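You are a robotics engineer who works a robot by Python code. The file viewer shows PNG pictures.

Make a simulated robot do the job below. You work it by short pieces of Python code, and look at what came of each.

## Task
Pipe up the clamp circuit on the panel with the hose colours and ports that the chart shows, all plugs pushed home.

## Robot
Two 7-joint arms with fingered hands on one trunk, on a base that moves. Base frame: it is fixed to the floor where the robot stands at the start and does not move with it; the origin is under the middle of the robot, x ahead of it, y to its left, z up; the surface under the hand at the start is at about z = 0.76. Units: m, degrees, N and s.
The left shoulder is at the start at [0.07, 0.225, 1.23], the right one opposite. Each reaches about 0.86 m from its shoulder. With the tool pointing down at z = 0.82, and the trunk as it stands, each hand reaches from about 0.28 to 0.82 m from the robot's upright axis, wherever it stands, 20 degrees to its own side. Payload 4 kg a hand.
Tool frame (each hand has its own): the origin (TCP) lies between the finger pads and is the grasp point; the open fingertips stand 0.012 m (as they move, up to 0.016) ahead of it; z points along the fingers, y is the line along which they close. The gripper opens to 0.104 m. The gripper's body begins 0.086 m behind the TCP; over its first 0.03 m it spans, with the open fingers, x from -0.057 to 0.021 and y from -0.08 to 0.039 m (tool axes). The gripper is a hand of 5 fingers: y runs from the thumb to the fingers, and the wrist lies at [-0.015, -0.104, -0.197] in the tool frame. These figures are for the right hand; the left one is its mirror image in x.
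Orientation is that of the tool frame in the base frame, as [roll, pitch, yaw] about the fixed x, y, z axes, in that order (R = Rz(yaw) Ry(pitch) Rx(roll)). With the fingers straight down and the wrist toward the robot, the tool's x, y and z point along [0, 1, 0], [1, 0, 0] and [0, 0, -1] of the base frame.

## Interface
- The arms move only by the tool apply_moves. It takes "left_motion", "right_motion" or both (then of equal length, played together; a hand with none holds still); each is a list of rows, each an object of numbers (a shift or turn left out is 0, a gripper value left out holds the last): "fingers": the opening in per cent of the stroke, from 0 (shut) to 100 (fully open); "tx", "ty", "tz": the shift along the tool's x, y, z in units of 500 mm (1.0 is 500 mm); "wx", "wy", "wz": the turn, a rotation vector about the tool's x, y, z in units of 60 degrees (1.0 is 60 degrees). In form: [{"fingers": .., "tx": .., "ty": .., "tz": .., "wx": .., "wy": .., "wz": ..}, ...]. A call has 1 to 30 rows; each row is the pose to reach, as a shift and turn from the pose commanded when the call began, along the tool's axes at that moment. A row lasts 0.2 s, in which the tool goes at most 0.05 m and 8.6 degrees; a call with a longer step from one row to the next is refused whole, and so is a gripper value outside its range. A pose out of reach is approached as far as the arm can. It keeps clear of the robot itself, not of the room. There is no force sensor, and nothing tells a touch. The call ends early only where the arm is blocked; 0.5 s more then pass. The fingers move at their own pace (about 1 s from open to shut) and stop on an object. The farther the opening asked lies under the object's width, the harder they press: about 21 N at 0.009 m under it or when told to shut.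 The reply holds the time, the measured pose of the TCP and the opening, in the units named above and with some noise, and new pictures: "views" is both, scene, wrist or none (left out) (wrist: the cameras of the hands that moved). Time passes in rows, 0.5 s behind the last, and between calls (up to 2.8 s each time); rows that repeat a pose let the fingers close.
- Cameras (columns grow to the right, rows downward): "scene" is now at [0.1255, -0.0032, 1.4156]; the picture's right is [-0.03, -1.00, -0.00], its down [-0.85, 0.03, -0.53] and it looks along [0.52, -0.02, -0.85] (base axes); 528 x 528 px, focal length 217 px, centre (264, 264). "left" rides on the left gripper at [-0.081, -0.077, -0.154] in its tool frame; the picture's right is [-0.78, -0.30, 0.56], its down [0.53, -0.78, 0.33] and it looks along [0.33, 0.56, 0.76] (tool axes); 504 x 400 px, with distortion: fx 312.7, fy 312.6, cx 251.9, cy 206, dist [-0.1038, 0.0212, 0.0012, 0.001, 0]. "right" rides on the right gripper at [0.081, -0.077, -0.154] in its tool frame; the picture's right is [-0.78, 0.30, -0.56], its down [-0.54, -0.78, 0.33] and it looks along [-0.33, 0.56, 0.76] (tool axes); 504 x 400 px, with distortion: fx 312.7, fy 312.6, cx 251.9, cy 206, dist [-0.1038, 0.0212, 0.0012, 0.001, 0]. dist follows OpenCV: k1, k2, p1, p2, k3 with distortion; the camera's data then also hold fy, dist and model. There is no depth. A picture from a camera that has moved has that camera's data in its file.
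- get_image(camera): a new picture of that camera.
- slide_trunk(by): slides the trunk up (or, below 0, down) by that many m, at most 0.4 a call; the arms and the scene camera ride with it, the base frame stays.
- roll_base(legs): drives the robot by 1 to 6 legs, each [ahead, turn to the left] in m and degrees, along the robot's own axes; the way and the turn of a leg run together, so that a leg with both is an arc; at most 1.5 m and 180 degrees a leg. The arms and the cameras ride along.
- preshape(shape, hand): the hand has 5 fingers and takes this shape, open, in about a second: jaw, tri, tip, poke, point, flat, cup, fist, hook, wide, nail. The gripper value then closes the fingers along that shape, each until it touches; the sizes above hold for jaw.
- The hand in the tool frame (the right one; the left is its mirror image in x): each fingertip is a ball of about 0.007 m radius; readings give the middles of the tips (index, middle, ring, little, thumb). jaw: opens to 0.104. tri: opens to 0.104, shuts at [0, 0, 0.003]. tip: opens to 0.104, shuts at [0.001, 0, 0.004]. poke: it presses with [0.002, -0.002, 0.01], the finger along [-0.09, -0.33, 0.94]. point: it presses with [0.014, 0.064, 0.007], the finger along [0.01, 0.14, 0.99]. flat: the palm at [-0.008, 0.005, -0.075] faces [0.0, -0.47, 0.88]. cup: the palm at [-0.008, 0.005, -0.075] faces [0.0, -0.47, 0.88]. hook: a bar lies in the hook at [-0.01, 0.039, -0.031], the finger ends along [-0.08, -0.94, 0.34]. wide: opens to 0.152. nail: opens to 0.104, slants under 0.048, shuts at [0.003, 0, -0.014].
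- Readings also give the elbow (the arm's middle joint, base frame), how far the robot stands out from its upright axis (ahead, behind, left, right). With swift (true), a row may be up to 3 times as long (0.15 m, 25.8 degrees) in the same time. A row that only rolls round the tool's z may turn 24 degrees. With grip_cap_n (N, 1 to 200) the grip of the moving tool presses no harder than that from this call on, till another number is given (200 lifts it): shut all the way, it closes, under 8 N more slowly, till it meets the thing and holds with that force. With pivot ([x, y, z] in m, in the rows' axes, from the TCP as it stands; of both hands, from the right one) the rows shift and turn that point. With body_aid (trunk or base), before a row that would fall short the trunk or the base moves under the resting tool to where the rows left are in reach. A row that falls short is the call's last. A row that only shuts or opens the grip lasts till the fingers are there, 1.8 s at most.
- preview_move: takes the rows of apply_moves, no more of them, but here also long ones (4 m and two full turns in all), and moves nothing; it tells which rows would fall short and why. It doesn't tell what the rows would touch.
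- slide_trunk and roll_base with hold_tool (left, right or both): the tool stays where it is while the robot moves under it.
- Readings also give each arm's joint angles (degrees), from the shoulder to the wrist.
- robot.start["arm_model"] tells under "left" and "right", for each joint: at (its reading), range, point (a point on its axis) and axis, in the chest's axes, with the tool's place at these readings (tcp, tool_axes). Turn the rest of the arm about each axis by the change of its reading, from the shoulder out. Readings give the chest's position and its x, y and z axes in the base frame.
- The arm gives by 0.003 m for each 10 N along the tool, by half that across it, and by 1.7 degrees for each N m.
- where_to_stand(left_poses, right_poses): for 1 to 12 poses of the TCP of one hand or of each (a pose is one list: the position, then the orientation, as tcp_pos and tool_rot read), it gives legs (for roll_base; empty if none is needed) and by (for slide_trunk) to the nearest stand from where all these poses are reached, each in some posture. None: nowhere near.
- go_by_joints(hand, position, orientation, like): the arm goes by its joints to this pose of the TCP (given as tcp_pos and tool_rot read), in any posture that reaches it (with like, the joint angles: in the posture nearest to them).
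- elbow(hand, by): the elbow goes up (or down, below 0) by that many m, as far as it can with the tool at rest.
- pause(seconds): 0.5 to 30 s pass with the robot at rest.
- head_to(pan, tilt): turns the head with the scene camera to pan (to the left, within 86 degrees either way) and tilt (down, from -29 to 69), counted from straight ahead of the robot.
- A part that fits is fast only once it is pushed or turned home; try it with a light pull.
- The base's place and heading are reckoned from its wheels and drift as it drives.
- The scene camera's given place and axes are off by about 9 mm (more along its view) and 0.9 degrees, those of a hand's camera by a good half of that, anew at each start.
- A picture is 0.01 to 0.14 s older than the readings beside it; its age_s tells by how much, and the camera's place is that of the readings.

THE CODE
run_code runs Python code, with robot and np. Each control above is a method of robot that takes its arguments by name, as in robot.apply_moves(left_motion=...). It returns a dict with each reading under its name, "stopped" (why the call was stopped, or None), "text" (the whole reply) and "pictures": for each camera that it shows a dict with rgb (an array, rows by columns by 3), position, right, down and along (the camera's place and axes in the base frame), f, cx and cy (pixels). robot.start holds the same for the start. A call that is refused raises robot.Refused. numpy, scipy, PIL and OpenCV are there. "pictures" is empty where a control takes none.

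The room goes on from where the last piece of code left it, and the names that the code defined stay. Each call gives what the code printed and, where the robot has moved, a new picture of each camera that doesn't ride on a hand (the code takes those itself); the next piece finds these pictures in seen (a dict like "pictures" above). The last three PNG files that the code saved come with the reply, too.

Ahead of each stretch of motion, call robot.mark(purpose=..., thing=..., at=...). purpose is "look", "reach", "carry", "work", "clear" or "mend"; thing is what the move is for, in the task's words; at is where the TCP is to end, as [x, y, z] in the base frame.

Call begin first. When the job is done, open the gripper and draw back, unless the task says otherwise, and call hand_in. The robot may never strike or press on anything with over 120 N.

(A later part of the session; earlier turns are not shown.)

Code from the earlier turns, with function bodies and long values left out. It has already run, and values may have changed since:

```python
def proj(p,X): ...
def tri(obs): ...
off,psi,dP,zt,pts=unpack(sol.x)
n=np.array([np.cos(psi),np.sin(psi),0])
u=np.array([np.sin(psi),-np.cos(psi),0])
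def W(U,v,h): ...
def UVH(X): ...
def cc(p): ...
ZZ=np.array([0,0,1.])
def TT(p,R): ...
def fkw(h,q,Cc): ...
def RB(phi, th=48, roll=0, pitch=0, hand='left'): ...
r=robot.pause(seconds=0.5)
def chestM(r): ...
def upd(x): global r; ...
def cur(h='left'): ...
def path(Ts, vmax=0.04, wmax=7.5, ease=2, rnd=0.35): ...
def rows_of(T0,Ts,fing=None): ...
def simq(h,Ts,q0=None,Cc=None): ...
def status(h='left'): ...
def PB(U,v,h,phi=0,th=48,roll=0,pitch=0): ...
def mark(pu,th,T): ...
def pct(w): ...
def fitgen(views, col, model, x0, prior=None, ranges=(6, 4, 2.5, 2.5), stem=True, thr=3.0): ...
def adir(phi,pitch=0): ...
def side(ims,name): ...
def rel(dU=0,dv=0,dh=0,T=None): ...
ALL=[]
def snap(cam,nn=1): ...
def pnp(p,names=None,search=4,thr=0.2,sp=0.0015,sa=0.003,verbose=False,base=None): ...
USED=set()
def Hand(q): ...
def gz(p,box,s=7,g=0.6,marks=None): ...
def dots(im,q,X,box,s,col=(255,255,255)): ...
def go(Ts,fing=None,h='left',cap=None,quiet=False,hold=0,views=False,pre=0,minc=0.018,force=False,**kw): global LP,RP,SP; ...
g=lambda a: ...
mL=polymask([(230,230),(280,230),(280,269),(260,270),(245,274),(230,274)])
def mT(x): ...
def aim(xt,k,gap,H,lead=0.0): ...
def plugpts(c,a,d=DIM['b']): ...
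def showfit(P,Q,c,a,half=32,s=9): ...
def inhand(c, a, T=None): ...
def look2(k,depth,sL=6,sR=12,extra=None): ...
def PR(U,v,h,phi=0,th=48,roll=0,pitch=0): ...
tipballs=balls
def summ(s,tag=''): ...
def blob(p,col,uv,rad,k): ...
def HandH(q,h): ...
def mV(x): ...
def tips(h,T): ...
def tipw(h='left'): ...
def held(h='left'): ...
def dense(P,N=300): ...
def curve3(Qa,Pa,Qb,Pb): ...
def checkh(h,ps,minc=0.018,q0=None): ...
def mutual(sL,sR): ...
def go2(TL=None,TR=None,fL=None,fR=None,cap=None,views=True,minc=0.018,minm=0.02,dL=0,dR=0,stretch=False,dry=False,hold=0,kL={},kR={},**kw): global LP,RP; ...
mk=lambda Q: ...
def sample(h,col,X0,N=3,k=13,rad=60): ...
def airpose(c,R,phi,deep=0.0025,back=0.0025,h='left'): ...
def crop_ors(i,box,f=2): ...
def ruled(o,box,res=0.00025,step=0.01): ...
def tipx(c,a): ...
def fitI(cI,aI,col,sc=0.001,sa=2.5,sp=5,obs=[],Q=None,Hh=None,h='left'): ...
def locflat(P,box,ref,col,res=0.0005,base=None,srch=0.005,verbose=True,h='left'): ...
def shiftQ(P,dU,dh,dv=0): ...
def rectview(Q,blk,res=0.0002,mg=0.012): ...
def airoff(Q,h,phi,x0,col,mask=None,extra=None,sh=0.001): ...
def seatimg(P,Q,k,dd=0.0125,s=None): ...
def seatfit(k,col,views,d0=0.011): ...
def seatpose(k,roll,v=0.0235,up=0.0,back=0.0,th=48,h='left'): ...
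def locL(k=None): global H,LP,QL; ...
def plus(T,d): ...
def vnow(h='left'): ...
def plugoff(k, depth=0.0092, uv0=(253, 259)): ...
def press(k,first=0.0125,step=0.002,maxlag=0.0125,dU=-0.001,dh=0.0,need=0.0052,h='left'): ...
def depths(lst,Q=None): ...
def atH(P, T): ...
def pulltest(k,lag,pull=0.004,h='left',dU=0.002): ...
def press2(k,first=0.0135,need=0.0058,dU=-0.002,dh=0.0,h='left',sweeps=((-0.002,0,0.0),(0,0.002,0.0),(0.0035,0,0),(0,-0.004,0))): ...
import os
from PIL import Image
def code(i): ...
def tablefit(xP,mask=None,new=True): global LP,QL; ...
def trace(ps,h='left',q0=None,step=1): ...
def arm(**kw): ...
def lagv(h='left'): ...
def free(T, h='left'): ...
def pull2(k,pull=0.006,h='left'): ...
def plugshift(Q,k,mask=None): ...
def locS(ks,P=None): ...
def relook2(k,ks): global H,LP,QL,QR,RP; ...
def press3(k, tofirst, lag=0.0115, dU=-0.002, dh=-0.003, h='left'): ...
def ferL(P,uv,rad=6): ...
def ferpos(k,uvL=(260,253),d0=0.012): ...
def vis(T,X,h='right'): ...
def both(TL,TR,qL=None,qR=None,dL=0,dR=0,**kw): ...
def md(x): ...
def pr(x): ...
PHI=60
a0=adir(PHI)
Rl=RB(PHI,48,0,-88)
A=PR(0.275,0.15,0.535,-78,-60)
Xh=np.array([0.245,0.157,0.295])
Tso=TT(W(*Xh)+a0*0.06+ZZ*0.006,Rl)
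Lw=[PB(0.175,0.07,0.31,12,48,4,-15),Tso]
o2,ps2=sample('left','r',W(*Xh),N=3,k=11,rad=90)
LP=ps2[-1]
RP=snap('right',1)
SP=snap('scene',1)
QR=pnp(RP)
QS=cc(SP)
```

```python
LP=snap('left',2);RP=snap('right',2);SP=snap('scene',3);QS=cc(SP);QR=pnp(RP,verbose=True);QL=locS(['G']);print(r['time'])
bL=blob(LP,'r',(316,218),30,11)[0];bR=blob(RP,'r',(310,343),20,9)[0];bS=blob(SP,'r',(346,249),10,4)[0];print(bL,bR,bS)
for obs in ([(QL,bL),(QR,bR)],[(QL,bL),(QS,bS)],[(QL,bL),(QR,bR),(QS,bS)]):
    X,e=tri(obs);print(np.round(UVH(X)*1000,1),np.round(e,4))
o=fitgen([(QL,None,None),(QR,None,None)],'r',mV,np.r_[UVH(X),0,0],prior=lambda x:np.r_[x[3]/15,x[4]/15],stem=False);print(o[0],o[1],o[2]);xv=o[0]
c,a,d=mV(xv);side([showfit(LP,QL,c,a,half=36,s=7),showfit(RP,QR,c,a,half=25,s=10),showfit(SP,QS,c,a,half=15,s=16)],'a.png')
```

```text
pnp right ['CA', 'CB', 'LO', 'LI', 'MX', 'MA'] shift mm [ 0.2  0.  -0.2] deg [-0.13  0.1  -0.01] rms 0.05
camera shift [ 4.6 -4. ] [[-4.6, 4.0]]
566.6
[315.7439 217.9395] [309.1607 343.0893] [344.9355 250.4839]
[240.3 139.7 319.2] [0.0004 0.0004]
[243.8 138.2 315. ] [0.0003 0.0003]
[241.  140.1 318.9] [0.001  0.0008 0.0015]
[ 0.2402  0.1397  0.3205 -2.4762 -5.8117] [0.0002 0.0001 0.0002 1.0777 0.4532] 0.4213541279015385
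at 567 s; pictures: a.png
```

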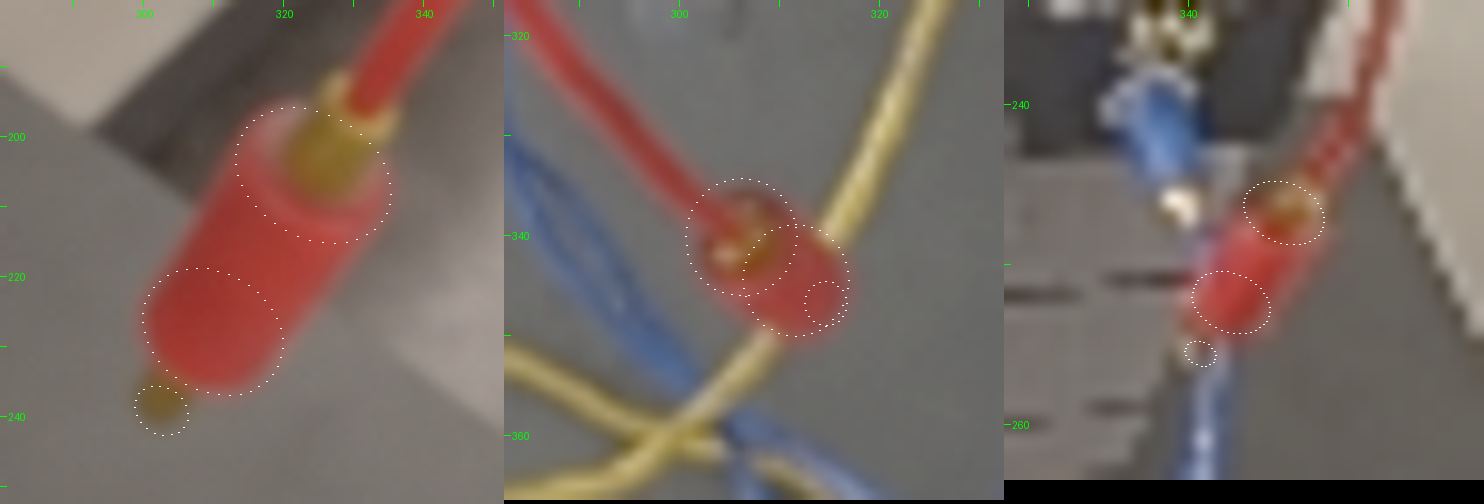

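```python
QL=shiftQ(LP,0.0015,-0.001)
o=fitgen([(QL,None,None),(QR,None,None)],'r',mV,xv,prior=lambda x:np.r_[x[3]/15,x[4]/15],stem=False);print(o[0],o[2]);xv=o[0]
o=fitgen([(QL,None,None)],'r',mV,xv,prior=lambda x:np.r_[x[3]/15,x[4]/15],stem=False);print('L only',o[0],o[1],o[2])
Xm=W(*xv[:3]);H=Hand(QL);dcor=cur()[:3,3]-H[:3,3];print(dcor)
Rl=RB(PHI,48,0,-85);Tg=airpose(Xm+dcor,Rl,PHI,deep=0.0018,back=0.003)
go2([free(plus(Tg,a0*0.025)),free(Tg)],None,vmax=0.018,minm=0.01)
LP=snap('left',2);QL=shiftQ(LP,0.0015,-0.001);H=Hand(QL);RP=snap('right',2);QR=pnp(RP);print(r['time'])
b=(210,215,300,315)
c,a,dd=airoff(QL,'left',PHI,xv,'r')
side([dots(gz(LP,b,s=6),QL,np.vstack([plugpts(c,a),tipballs(QL,tips('left',H))]),b,6),showfit(RP,QR,c,a,half=30,s=9)],'a.png')
```

```text
[ 0.239   0.139   0.3196  1.1407 -6.4853] 0.6266508499005066
L only [ 0.2413  0.1383  0.3182 -8.6546 -5.3028] [0.0009 0.0003 0.0013 2.3705 0.6316] 0.21967972001931602
[-0.0012  0.0002 -0.0011]
t 568.0 left UVH [239.7 139.5 324.9] q [ 69  16 -75  94  51 -52  75] sw 69 clr [17.   9.4] grip 0.0272 hs 0.541 
   err [-0.6  0.8  0.3] tipw 43.5
568.0
fit [ 0.2406  0.1394  0.3192 -5.1292 -6.1684] rms 0.23 deep 1.3 right -0.9 ahead 2.5
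at 568 s; pictures: scene, a.png
```

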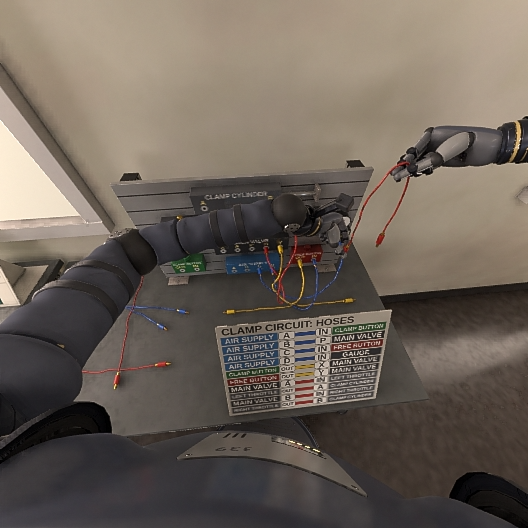

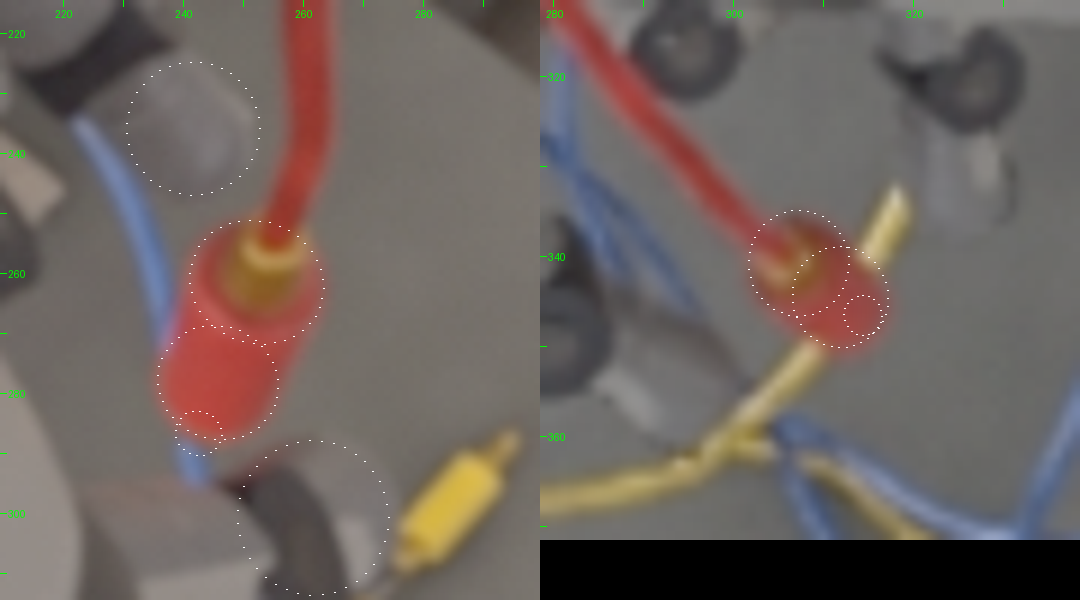

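```python
def airclose(dd,phi,deep=0.0017,back=0.0028):
    global LP
    a0=adir(phi);rt=np.cross(a0,ZZ);T=cur().copy();T[:3,3]+=a0*(dd@a0-deep)+rt*(dd@rt+0.001)+ZZ*(dd[2]+back);print('shift',np.round((T[:3,3]-cur()[:3,3])*1000,1))
    assert np.linalg.norm(T[:3,3]-cur()[:3,3])<0.004
    upd(arm(left_motion=rows_of(cur(),[T]*7,[pct(0.022),pct(0.017),pct(0.012),pct(0.007),0,0,0]),grip_cap_n=5,views='wrist'));status();print(tipw(),np.array(r['left_fingertips'])[[0,4]].ravel())
    LP=dict(r['pictures']['left'],cam='left',t=r['time']);ALL.append(LP)
for B in (PR(0.26,0.16,0.375,-78,-60),PR(0.27,0.16,0.36,-90,-70),PR(0.28,0.15,0.35,-100,-70),PR(0.28,0.15,0.35,-100,-80)):
    print(vis(B,np.array([pts['RO'],pts['RO']-n*0.05])).tolist(),np.round(UVH(atH(dict(RP),B)['position'])*1000),np.linalg.norm(B[:3,3]-(pts['RO']-n*0.03)).round(3));summ(simq('right',path([cur('right'),B])))
airclose(dd,PHI);t_grip=r['time']
QL=shiftQ(LP,0.0015,-0.001);H=Hand(QL)
c,a,dd=airoff(QL,'left',PHI,xv,'r',mask=mL)
cI=H[:3,:3].T@(c-H[:3,3]);aI=H[:3,:3].T@a;print(cI,aI)
dots(gz(LP,b,s=7),QL,np.vstack([plugpts(c,a),tipballs(QL,tips('left',H))]),b,7).save('a.png');os.remove('t.png')
```

```text
[[301.0, 169.0], [282.0, 202.0]] [362. 218. 523.] 0.174
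 n 6 ok True margin [ 93  83  85  51  30  51 154] clr [15.9 13.4] sw [71, 73, 75, 77, 79, 79] 79 q [ 59  61 -62  93 134 -52   2] dqmax 4
[[273.0, 177.0], [261.0, 210.0]] [382. 238. 491.] 0.171
 n 7 ok True margin [ 93  81  87  46  20  52 154] clr [12.  14.6] sw [71, 73, 76, 79, 81, 83, 83] 83 q [ 48  66 -59  98 144 -38  -1] dqmax 6
[[238.0, 194.0], [229.0, 228.0]] [376. 246. 481.] 0.165
 n 7 ok True margin [ 93  78  86  42  22  53 153] clr [10.8 15.2] sw [71, 74, 77, 81, 84, 85, 86] 86 q [ 45  69 -59 102 142 -25   3] dqmax 8
[[256.0, 203.0], [248.0, 237.0]] [397. 250. 459.] 0.165
 n 7 ok True margin [ 94  80  87  45   7  53 153] clr [ 9.2 16.1] sw [71, 74, 77, 80, 82, 83, 82] 82 q [ 35  65 -51  99 157 -28 -10] dqmax 9
shift [-0.2 -0.4  0.3]
t 570.6 left UVH [239.7 139.9 324.3] q [ 69  16 -75  94  51 -52  75] sw 69 clr [17.   9.4] grip 0.0123 hs 0.541 
23.8 [-0.0008  0.011   0.0046 -0.0008 -0.0128  0.0018]
fit [ 0.2408  0.1371  0.32   -0.4763 -8.705 ] rms 0.22 deep 3.0 right 1.0 ahead 2.5
[0.0039 0.0006 0.0039] [0.6667 0.1218 0.7353]
at 571 s; pictures: scene, a.png
```

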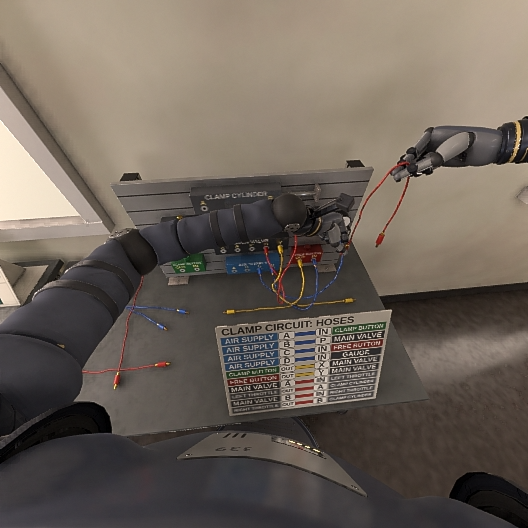

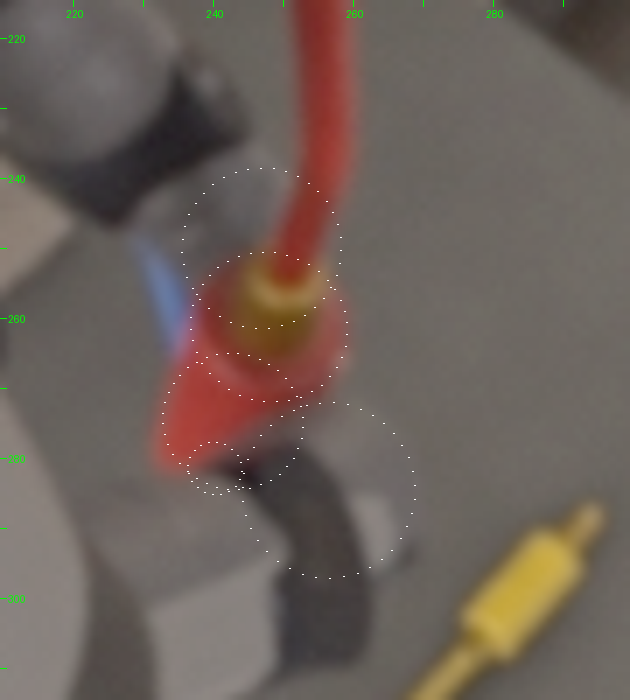

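```python
Lw=[PB(0.21,0.10,0.31,28,48,4,-42),PB(0.186,0.054,0.2905,2,48,8,-4)]
B=PR(0.275,0.16,0.36,-90,-70);Rw=[PR(0.285,0.16,0.45,-84,-65),B]
sL,sR=go2(Lw,Rw,dry=True,stretch=True,wmax=7,ease=3)
mark('carry','red hose plug to RIGHT THROTTLE OUT',Lw[-1])
go2([free(T) for T in Lw],[free(T,'right') for T in Rw],stretch=True,wmax=7,ease=3);print(r['time']-t_grip)
QR=pnp(RP,names=['CA','CB','LO','LI','RO'],verbose=True);QL=locS(['RI','MY','G']);H=Hand(QL)
side(look2('RO',-0.02),'a.png')
side([Image.fromarray(g(LP['rgb'])).resize((756,600)),Image.fromarray(g(RP['rgb'])).resize((756,600))],'b.png')
```

```text
L n 17 ok True margin [ 86  34  46  47 107  57  98] clr [6.9 8. ] sw [69, 72, 77, 81, 85, 89, 91, 93, 94] 94 q [  83   17 -101   97   20  -46   27] dqmax 5
R n 17 ok True margin [ 92  80  87  47  19  51 153] clr [12.1 15.9] sw [71, 72, 73, 76, 79, 81, 82, 83, 83] 83 q [ 49  66 -59  97 145 -38  -1] dqmax 2
mutual 0.046 at 11/17 end 0.054
t 574.5 left UVH [186.3  54.6 290. ] q [  84   17 -102   97   21  -47   27] sw 95 clr [6.9 8.6] grip 0.0118 hs 0.537 
   err [-0.5  0.1 -0. ] tipw 24.2
t 574.5 right UVH [273.2 158.1 358.8] q [ 50  66 -61  97 146 -38  -2] sw 84 clr [12.1 15.8] grip 0.0 hs 0.537 
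   err [-1.4 -0.2 -0.2] tipw 9.8
3.8999999999999773
pnp right ['CA', 'CB', 'RO'] shift mm [-0.3  1.5 -0.6] deg [-0.12 -0.01 -0.01] rms 0.04
camera shift [2.1 0.2] [[-1.8, -0.4], [-3.4, 0.7]]
at 575 s; pictures: scene, a.png, b.png
```

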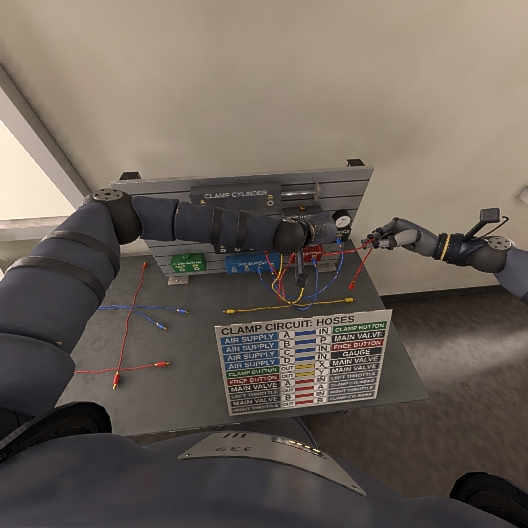

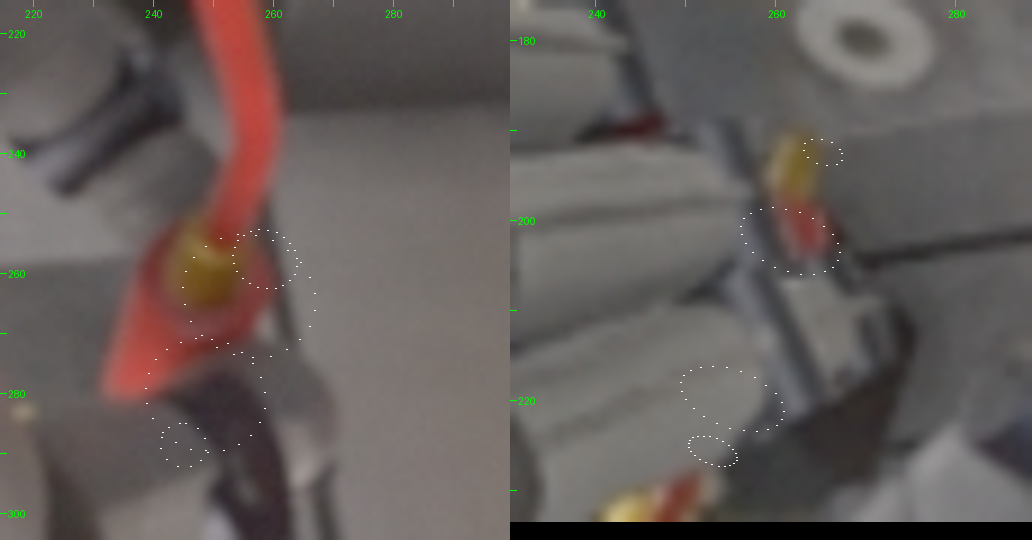

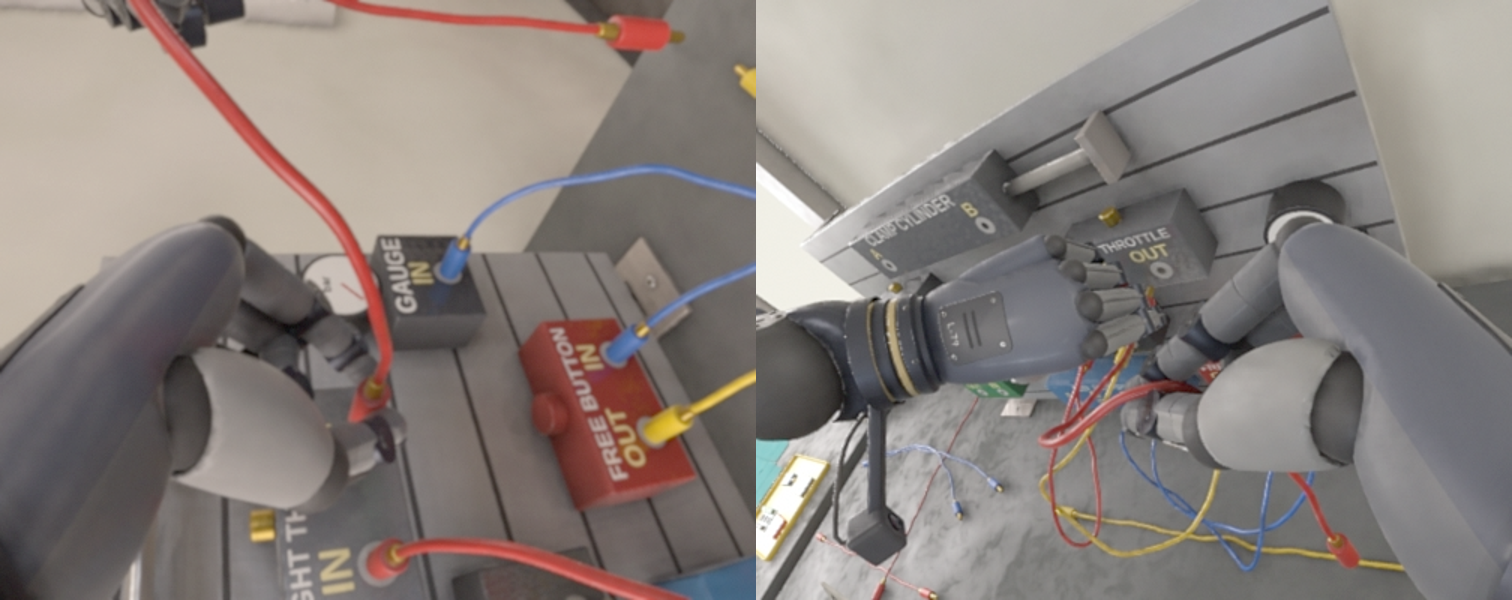

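```python
fL=ferL(LP,(248.5,259),8);print(fL)
x0,xt=fitI(cI,aI,'r',sc=0.0012,sa=3,sp=6,obs=[(QL,0.0435,fL,0.8),(QR,0.001,(262.6,191.7),0.5)])
c,a,d=mT(xt);print(inhand(c,a,H),np.round(UVH(pts['RO'])*1000,1));side(look2('RO',-0.022,extra=plugpts(c,a)),'b.png')
if abs(xt[3])<10 and abs(xt[4])<12:
    T=aim(xt,'RO',0.0035,H)
    go([T],views=True,vmax=0.008,wmax=4,minc=0.012,cap=5)
    RP=snap('right',1);QR=pnp(RP,names=['CA','CB','LO','LI']);QL=locS(['RI','MY','G']);H=Hand(QL)
    side(look2('RO',-0.0035)+[rectview(QL,'R',res=0.0003)],'a.png');print(tipw(),r['time']-t_grip)
```

```text
[248.5952 259.0963]
prior [191.4  21.1 289.5] [-5.  -2.7] fit [186.4  21.3 290.8] [ 1.1 -1.1] rms 0.28
[ 4.  -0.8  3.4] [186.3   0.  286.8]
t 576.3 left UVH [187.9  36.7 285.6] q [  83   17 -102   94   20  -43   25] sw 95 clr [7.3 6.8] grip 0.0118 hs 0.537 
   err [ 2.3 -0.1  0.2] tips [ -0.8  11.    4.6   0.2 -11.6   2.6]
camera shift [2.3 0. ] [[-1.9, -0.1], [-3.6, 0.3]]
22.6 5.699999999999932
at 576 s; pictures: scene, b.png, a.png
```

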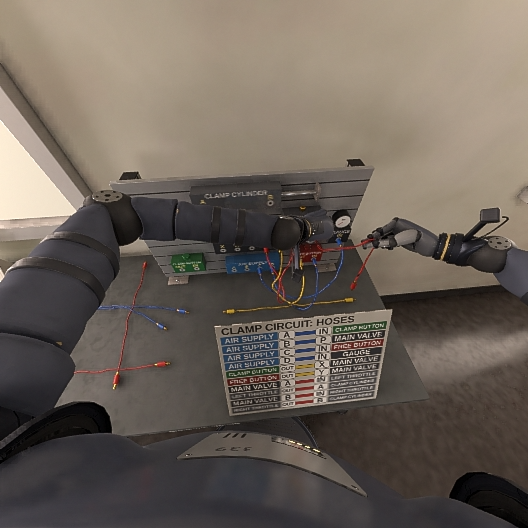

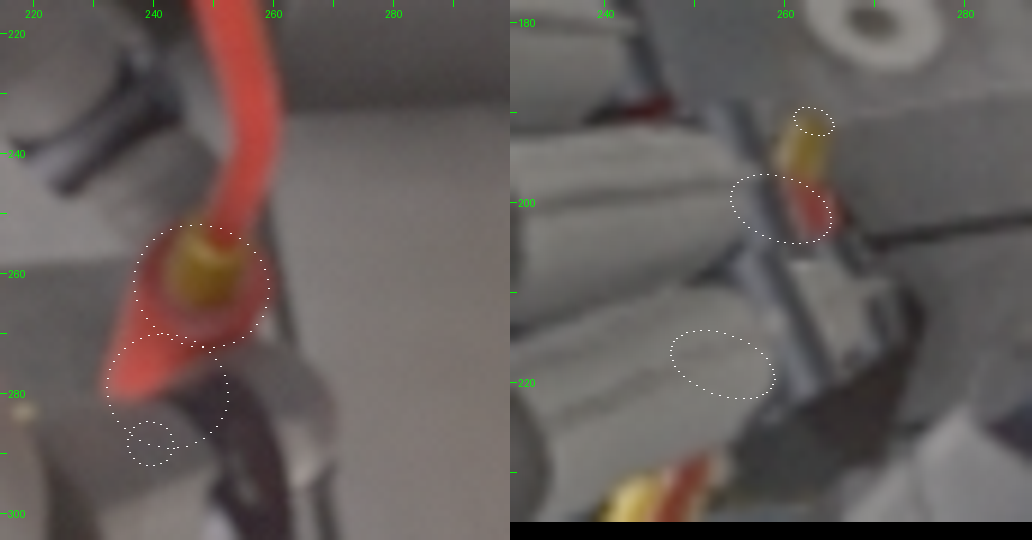

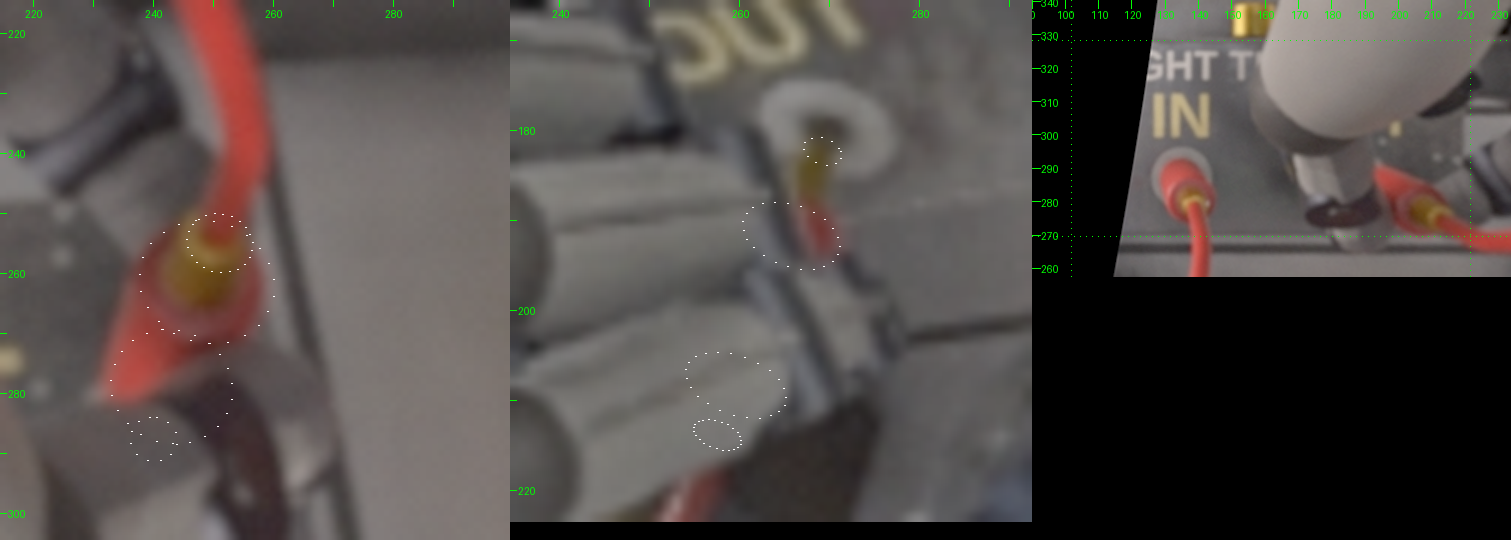

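```python
mark('work','push red plug into RIGHT THROTTLE OUT',rel(0,-0.018,0))
go([rel(0.0003,-0.0112,-0.0005)],views=True,vmax=0.004,cap=5)
RP=snap('right',1);QR=pnp(RP,names=['CA','CB','LO','LI']);QL=locS(['RI','MY','G']);H=Hand(QL)
x0,xt=fitI(cI,aI,'r',sc=0.0015,sa=4,sp=6,obs=[(QL,0.0435,ferL(LP,(248.5,259),8),0.8)])
side(look2('RO',0.006),'a.png');print(tipw(),r['time']-t_grip,np.round(lagv()*1000,1))
```

```text
t 577.5 left UVH [186.1  27.6 286.7] q [  83   17 -102   92   21  -41   24] sw 95 clr [8.  5.9] grip 0.012 hs 0.538 
   err [-2.1  2.1  1.6] tips [ -1.1  10.    2.7  -0.8 -11.8   2.1]
camera shift [ 2.3 -1. ] [[-2.0, 0.8], [-3.6, 1.8]]
prior [191.9  -5.6 285.7] [-6.  -1.9] fit [192.4  -4.9 285.2] [-6.6 -2.5] rms 0.34
21.8 6.899999999999977 [-0.7 -2.5 -1.4]
at 578 s; pictures: scene, a.png
```

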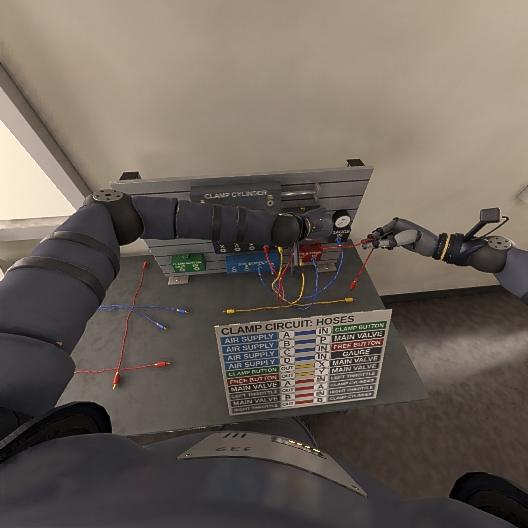

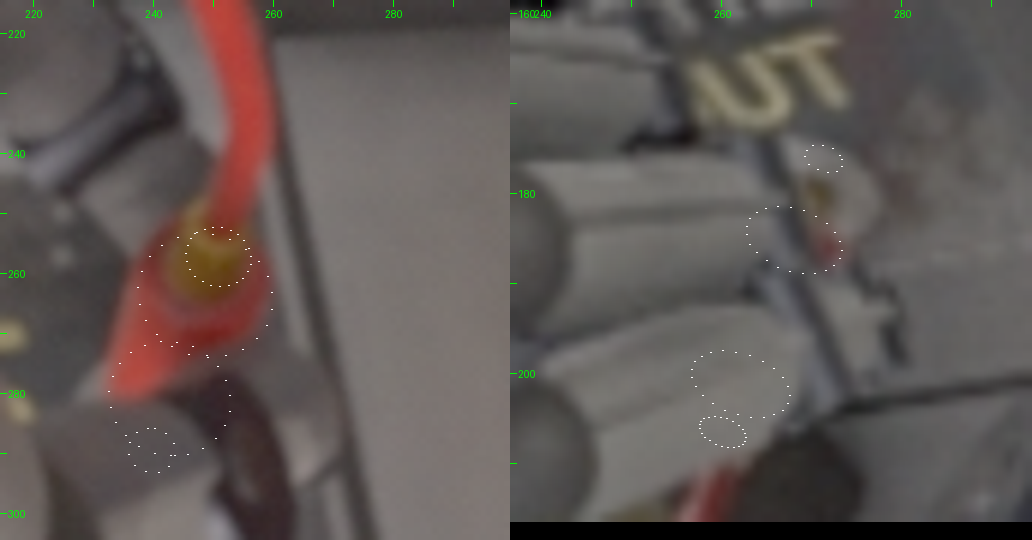

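```python
def ghostoff(k,depth,uv0):
    f=ferL(LP,uv0,8);P0=pts[k]+n*(depth-0.0435);J=np.array([proj(QL,P0+u*0.001)-proj(QL,P0),proj(QL,P0+ZZ*0.001)-proj(QL,P0)]).T
    o=np.linalg.solve(J,f-proj(QL,P0));print('ferrule off dU %.1f dh %.1f at depth %.1f'%(o[0],o[1],depth*1000),f.round(1));return o
ghostoff('RO',0.005,(249,258))
v_feed=vnow()
press3('RO',0.0043,lag=0.011,dU=-0.002,dh=-0.0005)
RP=snap('right',1);QR=pnp(RP,names=['CA','CB','LO','LI']);QL=locS(['RI','MY','G']);H=Hand(QL);ghostoff('RO',0.0093,(249,256));ghostoff('RO',0.0128,(249,256))
side(look2('RO',0.0128),'a.png')
```

```text
ferrule off dU 1.1 dh 0.6 at depth 5.0 [248.8 257.6]
adv 6.9 lag [ -3.5 -11.6  -0.2] at [186.9  20.6 285. ] tips [ -2.7   9.    2.6  -2.  -10.1   1.8]
camera shift [ 0.8 -1.6] [[-0.7, 1.0], [-0.7, 2.8], [-1.6, 1.2]]
ferrule off dU 1.3 dh 0.6 at depth 9.3 [248.1 254.5]
ferrule off dU 3.1 dh -0.2 at depth 12.8 [248.1 254.5]
at 579 s; pictures: scene, a.png
```

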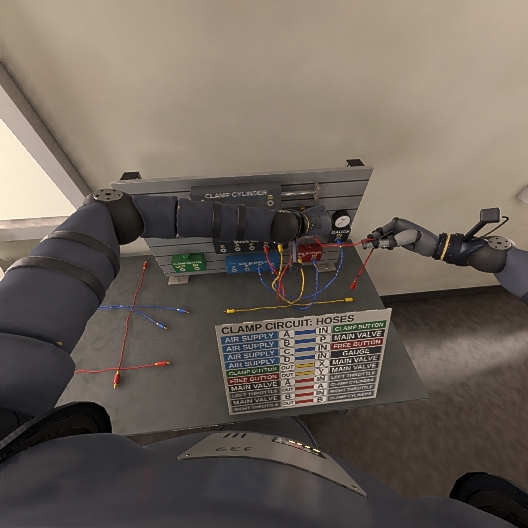

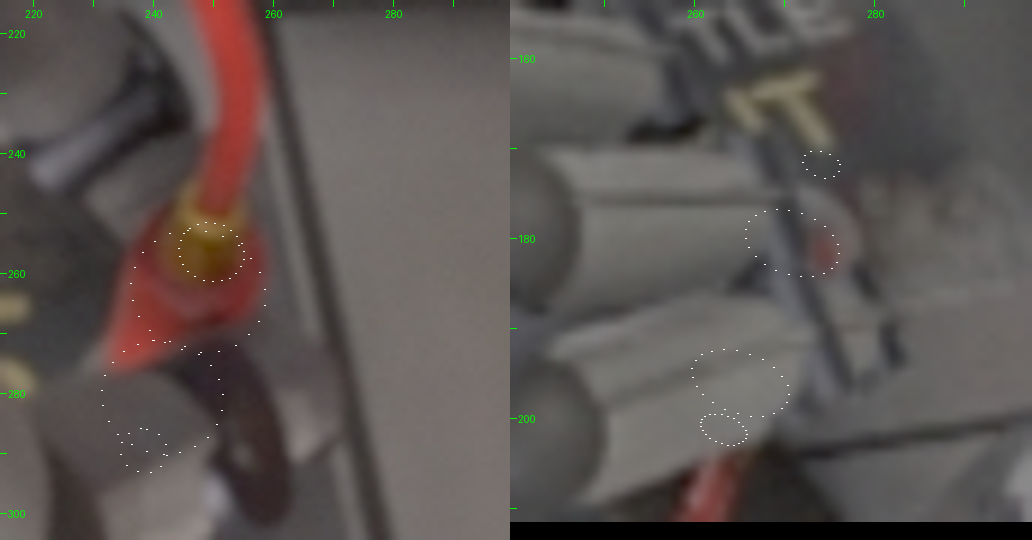

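```python
def ease(dU,dh,dv=-0.0003,h='left'):
    v0=vnow(h);go([rel(dU,dv,dh,cur(h))],h=h,views=True,vmax=0.0012,fing=0,quiet=True,ease=0,force=True);print('adv %.1f'%((v0-vnow(h))*1000),'lag',np.round(lagv(h)*1000,1),'tipw',tipw(h));return v0-vnow(h)
adv=ease(-0.002,-0.0004)
RP=snap('right',1);QR=pnp(RP,names=['CA','CB','LO','LI']);QL=locS(['RI','MY','G']);H=Hand(QL);ghostoff('RO',0.0093,(249,256));ghostoff('RO',0.0128,(249,256))
side(look2('RO',0.0128),'a.png')
```

```text
adv 4.2 lag [-3.9 -7.7  0.3] tipw 21.0
camera shift [ 1.9 -1. ] [[-1.6, 0.2], [-1.8, 2.6], [-3.6, 0.5]]
ferrule off dU -2.2 dh 0.8 at depth 9.3 [247.8 255. ]
ferrule off dU -0.4 dh -0.0 at depth 12.8 [247.8 255. ]
at 580 s; pictures: scene, a.png
```

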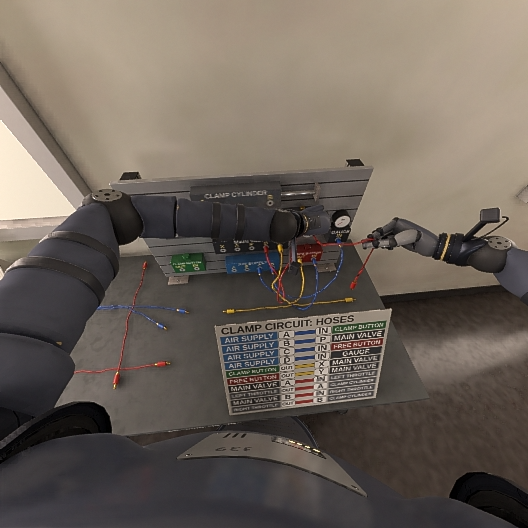

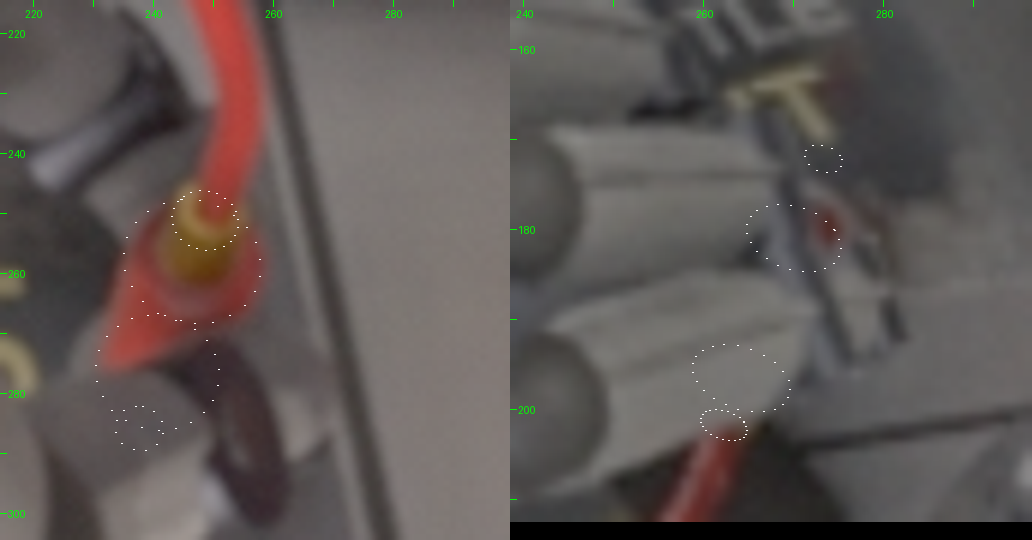

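```python
pull2('RO',0.007);QL=locS(['RI','MY','G']);ghostoff('RO',0.0128,(249,257));USED.add('RO')
HM=np.array([[0.003,0.007,0.004,.007],[0.004,0.022,-0.012,.008],[0.006,0.036,-0.035,.009],[0.009,0.033,-0.058,.009],[0.012,0.028,-0.08,.011],[-0.012,0.02,-0.035,.009],[-0.03,0.018,-0.04,.009],[-0.047,0.016,-0.048,.009],[-0.008,0.03,-0.08,.011],[-0.028,0.028,-0.08,.011],[-0.046,0.025,-0.082,.011],[-0.01,-0.003,-0.054,.009],[-0.035,-0.006,-0.064,.009],[0,-0.008,0.003,.007],[0,-0.025,-0.02,.009],[0.005,-0.04,-0.055,.016],[0.005,-0.045,-0.09,.02],[-0.015,-0.005,-0.11,.038],[-0.015,-0.045,-0.145,.035],[-0.015,-0.104,-0.197,.042],[0.086,-0.085,-0.165,.026],[0.045,-0.09,-0.175,.012]])
def hm(T,h):
    P=HM[:,:3]*[1 if h=='right' else -1,1,1];return P@T[:3,:3].T+T[:3,3],HM[:,3]
def hdist(TL,TR):
    A,ra=hm(TL,'left');B,rb=hm(TR,'right');return (np.linalg.norm(A[:,None]-B[None],axis=2)-ra[:,None]-rb[None]).min()
def cdist(T,h,C):
    A,ra=hm(T,h);return (np.linalg.norm(A[:,None]-C[None],axis=2)-ra[:,None]).min()
def bez(P0,d0,P1,d1,N=25):
    t=np.linspace(0,1,N)[:,None];return (1-t)**3*P0+3*(1-t)**2*t*(P0+d0)+3*(1-t)*t*t*(P1+d1)+t**3*P1
res=[]
for ph in (-90,-120,-150):
  for Ur,vr,hr in ((0.19,0.13,0.44),(0.13,0.12,0.435),(0.10,0.11,0.425),(0.25,0.13,0.425),(0.19,0.17,0.41),(0.13,0.16,0.405)):
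    C=PR(Ur,vr,hr,ph,-60);f=C[:3,2]*[1,1,0];f/=np.linalg.norm(f);Y=C[:3,3]-f*0.04-ZZ*0.175
    hose=bez(pts['RO']-n*0.035,-n*0.06,C[:3,3]+ZZ*0.01,f*0.05);L_=np.linalg.norm(np.diff(hose,axis=0),axis=1).sum()
    for PHI in (40,60,80,100):
        T=airpose(Y,RB(PHI,48,0,-88),PHI);res.append((min(hdist(T,C),cdist(T,'left',hose)+0.01),ph,Ur,vr,hr,PHI,round(hdist(T,C),3),round(cdist(T,'left',hose),3),round(L_,3),np.round(UVH(Y),3).tolist()))
for x in sorted(res,reverse=True)[:14]: print(x[1:])
```

```text
came back 3.1 lag [-1.5  3.8  0.3] tips [ -1.    9.7   2.7   1.9 -11.7   1.8]
camera shift [ 1.4 -0.1] [[-1.1, -0.6], [-1.4, 1.5], [-2.4, -0.3]]
ferrule off dU -1.0 dh 0.9 at depth 12.8 [241.8 258.8]
(-90, 0.1, 0.11, 0.425, 80, np.float64(0.025), np.float64(0.032), np.float64(0.213), [0.14, 0.11, 0.25])
(-90, 0.13, 0.16, 0.405, 80, np.float64(0.025), np.float64(0.028), np.float64(0.209), [0.17, 0.16, 0.23])
(-90, 0.19, 0.17, 0.41, 80, np.float64(0.025), np.float64(0.019), np.float64(0.209), [0.23, 0.17, 0.235])
(-90, 0.13, 0.16, 0.405, 60, np.float64(0.025), np.float64(0.017), np.float64(0.209), [0.17, 0.16, 0.23])
(-90, 0.1, 0.11, 0.425, 60, np.float64(0.025), np.float64(0.025), np.float64(0.213), [0.14, 0.11, 0.25])
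(-120, 0.13, 0.16, 0.405, 40, np.float64(0.025), np.float64(0.015), np.float64(0.204), [0.165, 0.18, 0.23])
(-120, 0.19, 0.17, 0.41, 60, np.float64(0.025), np.float64(0.019), np.float64(0.203), [0.225, 0.19, 0.235])
(-120, 0.13, 0.16, 0.405, 60, np.float64(0.025), np.float64(0.035), np.float64(0.204), [0.165, 0.18, 0.23])
(-120, 0.1, 0.11, 0.425, 60, np.float64(0.025), np.float64(0.023), np.float64(0.209), [0.135, 0.13, 0.25])
(-90, 0.13, 0.12, 0.435, 80, np.float64(0.025), np.float64(0.011), np.float64(0.213), [0.17, 0.12, 0.26])
(-150, 0.19, 0.17, 0.41, 40, np.float64(0.02), np.float64(0.019), np.float64(0.199), [0.21, 0.205, 0.235])
(-90, 0.1, 0.11, 0.425, 100, np.float64(0.02), np.float64(0.036), np.float64(0.213), [0.14, 0.11, 0.25])
(-90, 0.25, 0.13, 0.425, 100, np.float64(0.02), np.float64(0.016), np.float64(0.207), [0.29, 0.13, 0.25])
(-150, 0.13, 0.16, 0.405, 40, np.float64(0.02), np.float64(0.038), np.float64(0.2), [0.15, 0.195, 0.23])
at 582 s; pictures: scene
```

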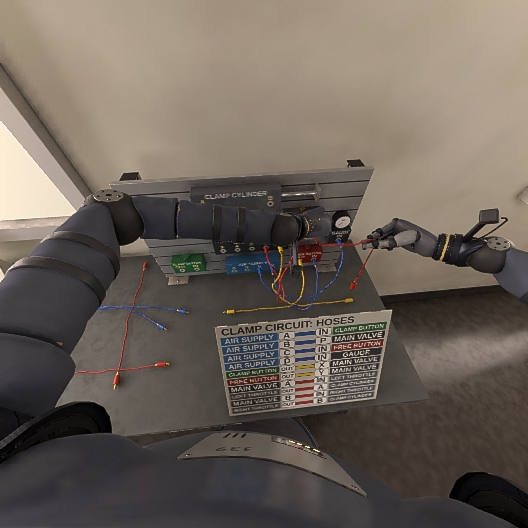

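```python
PHI=60;a0=adir(PHI);Rl=RB(PHI,48,0,-88)
C=PR(0.165,0.165,0.41,-118,-60);f=C[:3,2]*[1,1,0];f/=np.linalg.norm(f);Yp=C[:3,3]-f*0.04-ZZ*0.175;print(UVH(Yp))
Tso=TT(Yp+a0*0.075+ZZ*0.055,Rl)
Lw=[rel(-0.004,0.012,0.03),PB(0.12,0.065,0.335,10,48,4,-25),PB(0.105,0.11,0.315,35,48,0,-60),Tso]
Rw=[PR(0.235,0.17,0.395,-102,-65),C]
def dry2(Lw,Rw,**kw):
    sL,sR=go2(Lw,Rw,dry=True,**kw);Cc=chestM(r)
    print('hand gap',[int(1000*hdist(fkw('left',a_[0],Cc)[0],fkw('right',b_[0],Cc)[0])) for a_,b_ in zip(sL,sR)]);return sL,sR
_=dry2(Lw,Rw,wmax=7,dR=6,ease=3,kR=dict(vmax=0.012,wmax=3,ease=5))
print(hdist(airpose(Yp,Rl,PHI),C))
```

```text
[0.2003 0.1838 0.235 ]
L n 22 ok True margin [75 40 45 35 87 68 90] clr [8.7 5.5] sw [96, 99, 97, 94, 91, 86, 84, 84] 84 q [ 73  36 -89 109  53 -37  82] dqmax 9
R n 22 ok True margin [92 73 58  9 18 72 45] clr [12.2 15.9] sw [84, 84, 84, 86, 91, 90, 85, 83] 83 q [ 68  64 -75 135  30 -43 127] dqmax 27
mutual 0.063 at 21/22 end 0.063
hand gap [72, 71, 80, 95, 109, 117, 119, 120, 120, 120, 119, 116, 112, 106, 100, 94, 88, 83, 79, 76, 74, 73]
0.02596139544981567
at 582 s; pictures: none, as the robot has not moved
```

```python
for ph in (-90,-100,-112):
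  for th in (-60,-48,-38):
    C=PR(0.165,0.165,0.41,ph,th);s=simq('right',path([cur('right'),C],vmax=0.012,wmax=3,ease=5));q=np.array([x[0] for x in s])
    f=C[:3,2]*[1,1,0];f/=np.linalg.norm(f);Y=C[:3,3]-f*0.035-ZZ*0.175;hose=bez(pts['RO']-n*0.035,-n*0.06,C[:3,3]+ZZ*0.01,f*0.05)
    print(ph,th,'n',len(s),'min|q6|',int(np.abs(q[:,5]).min()),'dq',int(np.abs(np.diff(q,axis=0)).max()),q[-1].round().astype(int),[(P_,int(1000*hdist(airpose(Y,RB(P_,48,0,-88),P_),C)),int(1000*cdist(airpose(Y,RB(P_,48,0,-88),P_),'left',hose))) for P_ in (60,75,90)])
```

```text
-90 -60 n 16 min|q6| 25 dq 5 [ 76  64 -81 116 106 -25  45] [(60, 28, 8), (75, 28, 20), (90, 28, 28)]
-90 -48 n 16 min|q6| 29 dq 6 [ 82  62 -82 118  90 -35  58] [(60, 28, 8), (75, 26, 20), (90, 26, 28)]
-90 -38 n 16 min|q6| 31 dq 7 [ 86  59 -82 120  82 -45  64] [(60, 26, 8), (75, 25, 20), (90, 24, 28)]
-100 -60 n 16 min|q6| 16 dq 12 [ 81  66 -88 124  70 -21  85] [(60, 28, 12), (75, 28, 26), (90, 22, 34)]
-100 -48 n 16 min|q6| 24 dq 10 [ 84  63 -84 125  68 -36  85] [(60, 27, 12), (75, 27, 26), (90, 22, 34)]
-100 -38 n 17 min|q6| 27 dq 9 [ 88  59 -84 125  67 -48  84] [(60, 25, 12), (75, 26, 26), (90, 22, 34)]
-112 -60 n 16 min|q6| 11 dq 24 [ 72  65 -79 131  38 -34 119] [(60, 28, 19), (75, 24, 34), (90, 17, 43)]
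-112 -48 n 16 min|q6| 19 dq 17 [ 83  61 -83 131  48 -47 110] [(60, 26, 19), (75, 23, 34), (90, 19, 43)]
-112 -38 n 18 min|q6| 23 dq 13 [ 88  57 -84 130  54 -59 105] [(60, 25, 19), (75, 22, 34), (90, 21, 43)]
at 582 s; pictures: none, as the robot has not moved
```

```python
PHI=78;a0=adir(PHI);Rl=RB(PHI,48,0,-88)
C=PR(0.17,0.165,0.41,-98,-52);f=C[:3,2]*[1,1,0];f/=np.linalg.norm(f);Yp=C[:3,3]-f*0.037-ZZ*0.175;print(UVH(Yp))
Tso=TT(Yp+a0*0.075+ZZ*0.05,Rl)
Lw=[rel(-0.004,0.012,0.03),PB(0.12,0.065,0.335,12,48,4,-25),PB(0.105,0.115,0.315,45,48,0,-60),Tso]
Rw=[PR(0.23,0.168,0.39,-94,-62),C]
kw=dict(wmax=7,dR=7,ease=3,kR=dict(vmax=0.012,wmax=3,ease=5))
sL,sR=dry2(Lw,Rw,**kw)
mark('reach','other plug of the red hose',TT(Yp,Rl))
upd(arm(left_motion=rows_of(cur(),[free(cur())]*2,pct(0.026)),grip_cap_n=5))
go2([free(T) for T in Lw],[free(T,'right') for T in Rw],fL=pct(0.028),**kw)
upd(robot.pause(seconds=8))
o2,ps2=sample('left','r',Yp,N=3,k=9,rad=70);print(o2,[p['t'] for p in ps2])
LP=ps2[-1];RP=snap('right',1);SP=snap('scene',1);QR=pnp(RP);QL=pnp(LP,verbose=True);QS=cc(SP)
side([Image.fromarray(g(LP['rgb'])).resize((756,600)),Image.fromarray(g(RP['rgb'])).resize((756,600))],'a.png')
```

```text
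[0.2066 0.1701 0.235 ]
L n 22 ok True margin [76 40 45 26 99 58 62] clr [8.7 5.5] sw [96, 98, 96, 93, 89, 84, 77, 77] 77 q [ 65  34 -84 118  28 -57 110] dqmax 9
R n 22 ok True margin [88 77 63 21 18 77 95] clr [12.2 15.9] sw [84, 84, 84, 85, 86, 88, 88, 87] 87 q [ 82  64 -84 123  75 -31  77] dqmax 10
mutual 0.068 at 21/22 end 0.068
hand gap [72, 70, 78, 92, 107, 116, 119, 121, 122, 122, 121, 119, 114, 109, 103, 96, 90, 86, 83, 81, 79, 78]
t 587.4 left UVH [133.8 153.8 285.7] q [ 65  34 -84 117  28 -57 109] sw 77 clr [11.1 13.7] grip 0.0313 hs 0.537 
   err [-0.7 -0.6  0.1] tipw 42.9
t 587.4 right UVH [166.8 164.8 410.2] q [ 82  64 -84 122  76 -31  76] sw 88 clr [17.7 17.8] grip 0.0 hs 0.537 
   err [-1.3  0.9  0.5] tipw 9.8
[array([330.5, 274.1]), array([330.6, 274. ]), array([330.6, 274.1])] [596.5, 597.0, 597.5]
no ports
at 597 s; pictures: scene, a.png
```

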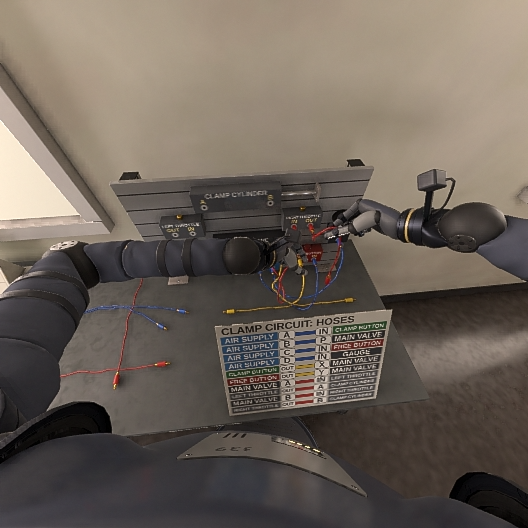

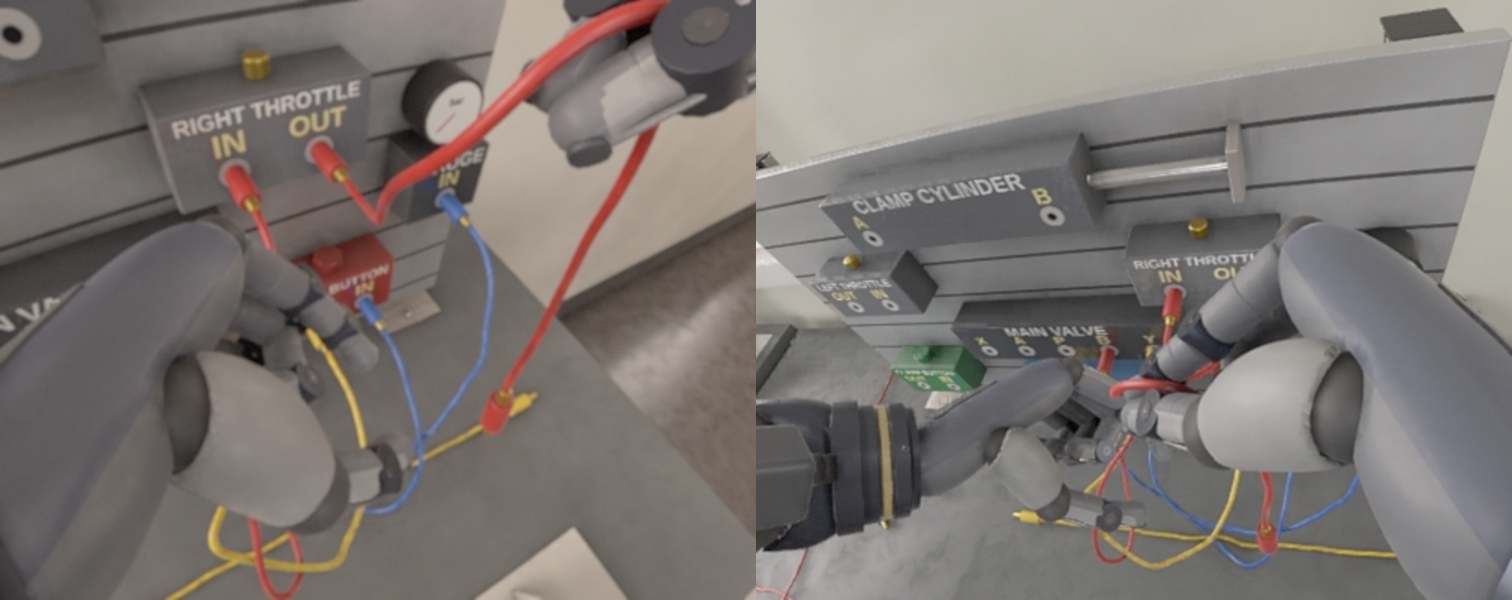

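```python
LP=snap('left',3);RP=snap('right',3);SP=snap('scene',4);QS=cc(SP);QR=pnp(RP,verbose=True);QL=locS(['RI','RO','G','FI'])
bL=blob(LP,'r',(330,274),30,9)[0];bR=blob(RP,'r',(341,361),20,9)[0];print(bL,bR)
X,e=tri([(QL,bL),(QR,bR)]);print(np.round(UVH(X)*1000,1),np.round(e,4))
o=fitgen([(QL,None,None),(QR,None,None)],'r',mV,np.r_[UVH(X),0,0],prior=lambda x:np.r_[x[3]/15,x[4]/15],stem=False);print(o[0],o[1],o[2]);xv=o[0]
c,a,d=mV(xv);side([showfit(LP,QL,c,a,half=36,s=7),showfit(RP,QR,c,a,half=25,s=10),gz(SP,(285,205,365,290),s=8)],'a.png');os.remove('t.png')
for PH in (65,78,90): print(PH,hdist(airpose(c,RB(PH,48,0,-88),PH),cur('right')))
```

```text
pnp right ['CA', 'CB', 'LO', 'LI', 'MX', 'MA', 'MP', 'KO'] shift mm [-0.6 -0.2 -0. ] deg [-0.13  0.07 -0.09] rms 0.03
camera shift [ 2.  -3.6] [[-1.4, 3.2], [-2.0, 3.4], [-3.1, 3.3], [-3.6, 6.8]]
[330.5663 274.0683] [340.1535 358.0709]
[206.9 169.1 227.1] [0.0004 0.0004]
[0.2068 0.1688 0.2273 0.9679 6.4642] [0.0001 0.0001 0.0004 0.7104 0.8076] 0.46799962737902645
65 0.023496667095820996
78 0.024880928061267037
90 0.02335349852150949
at 597 s; pictures: a.png
```

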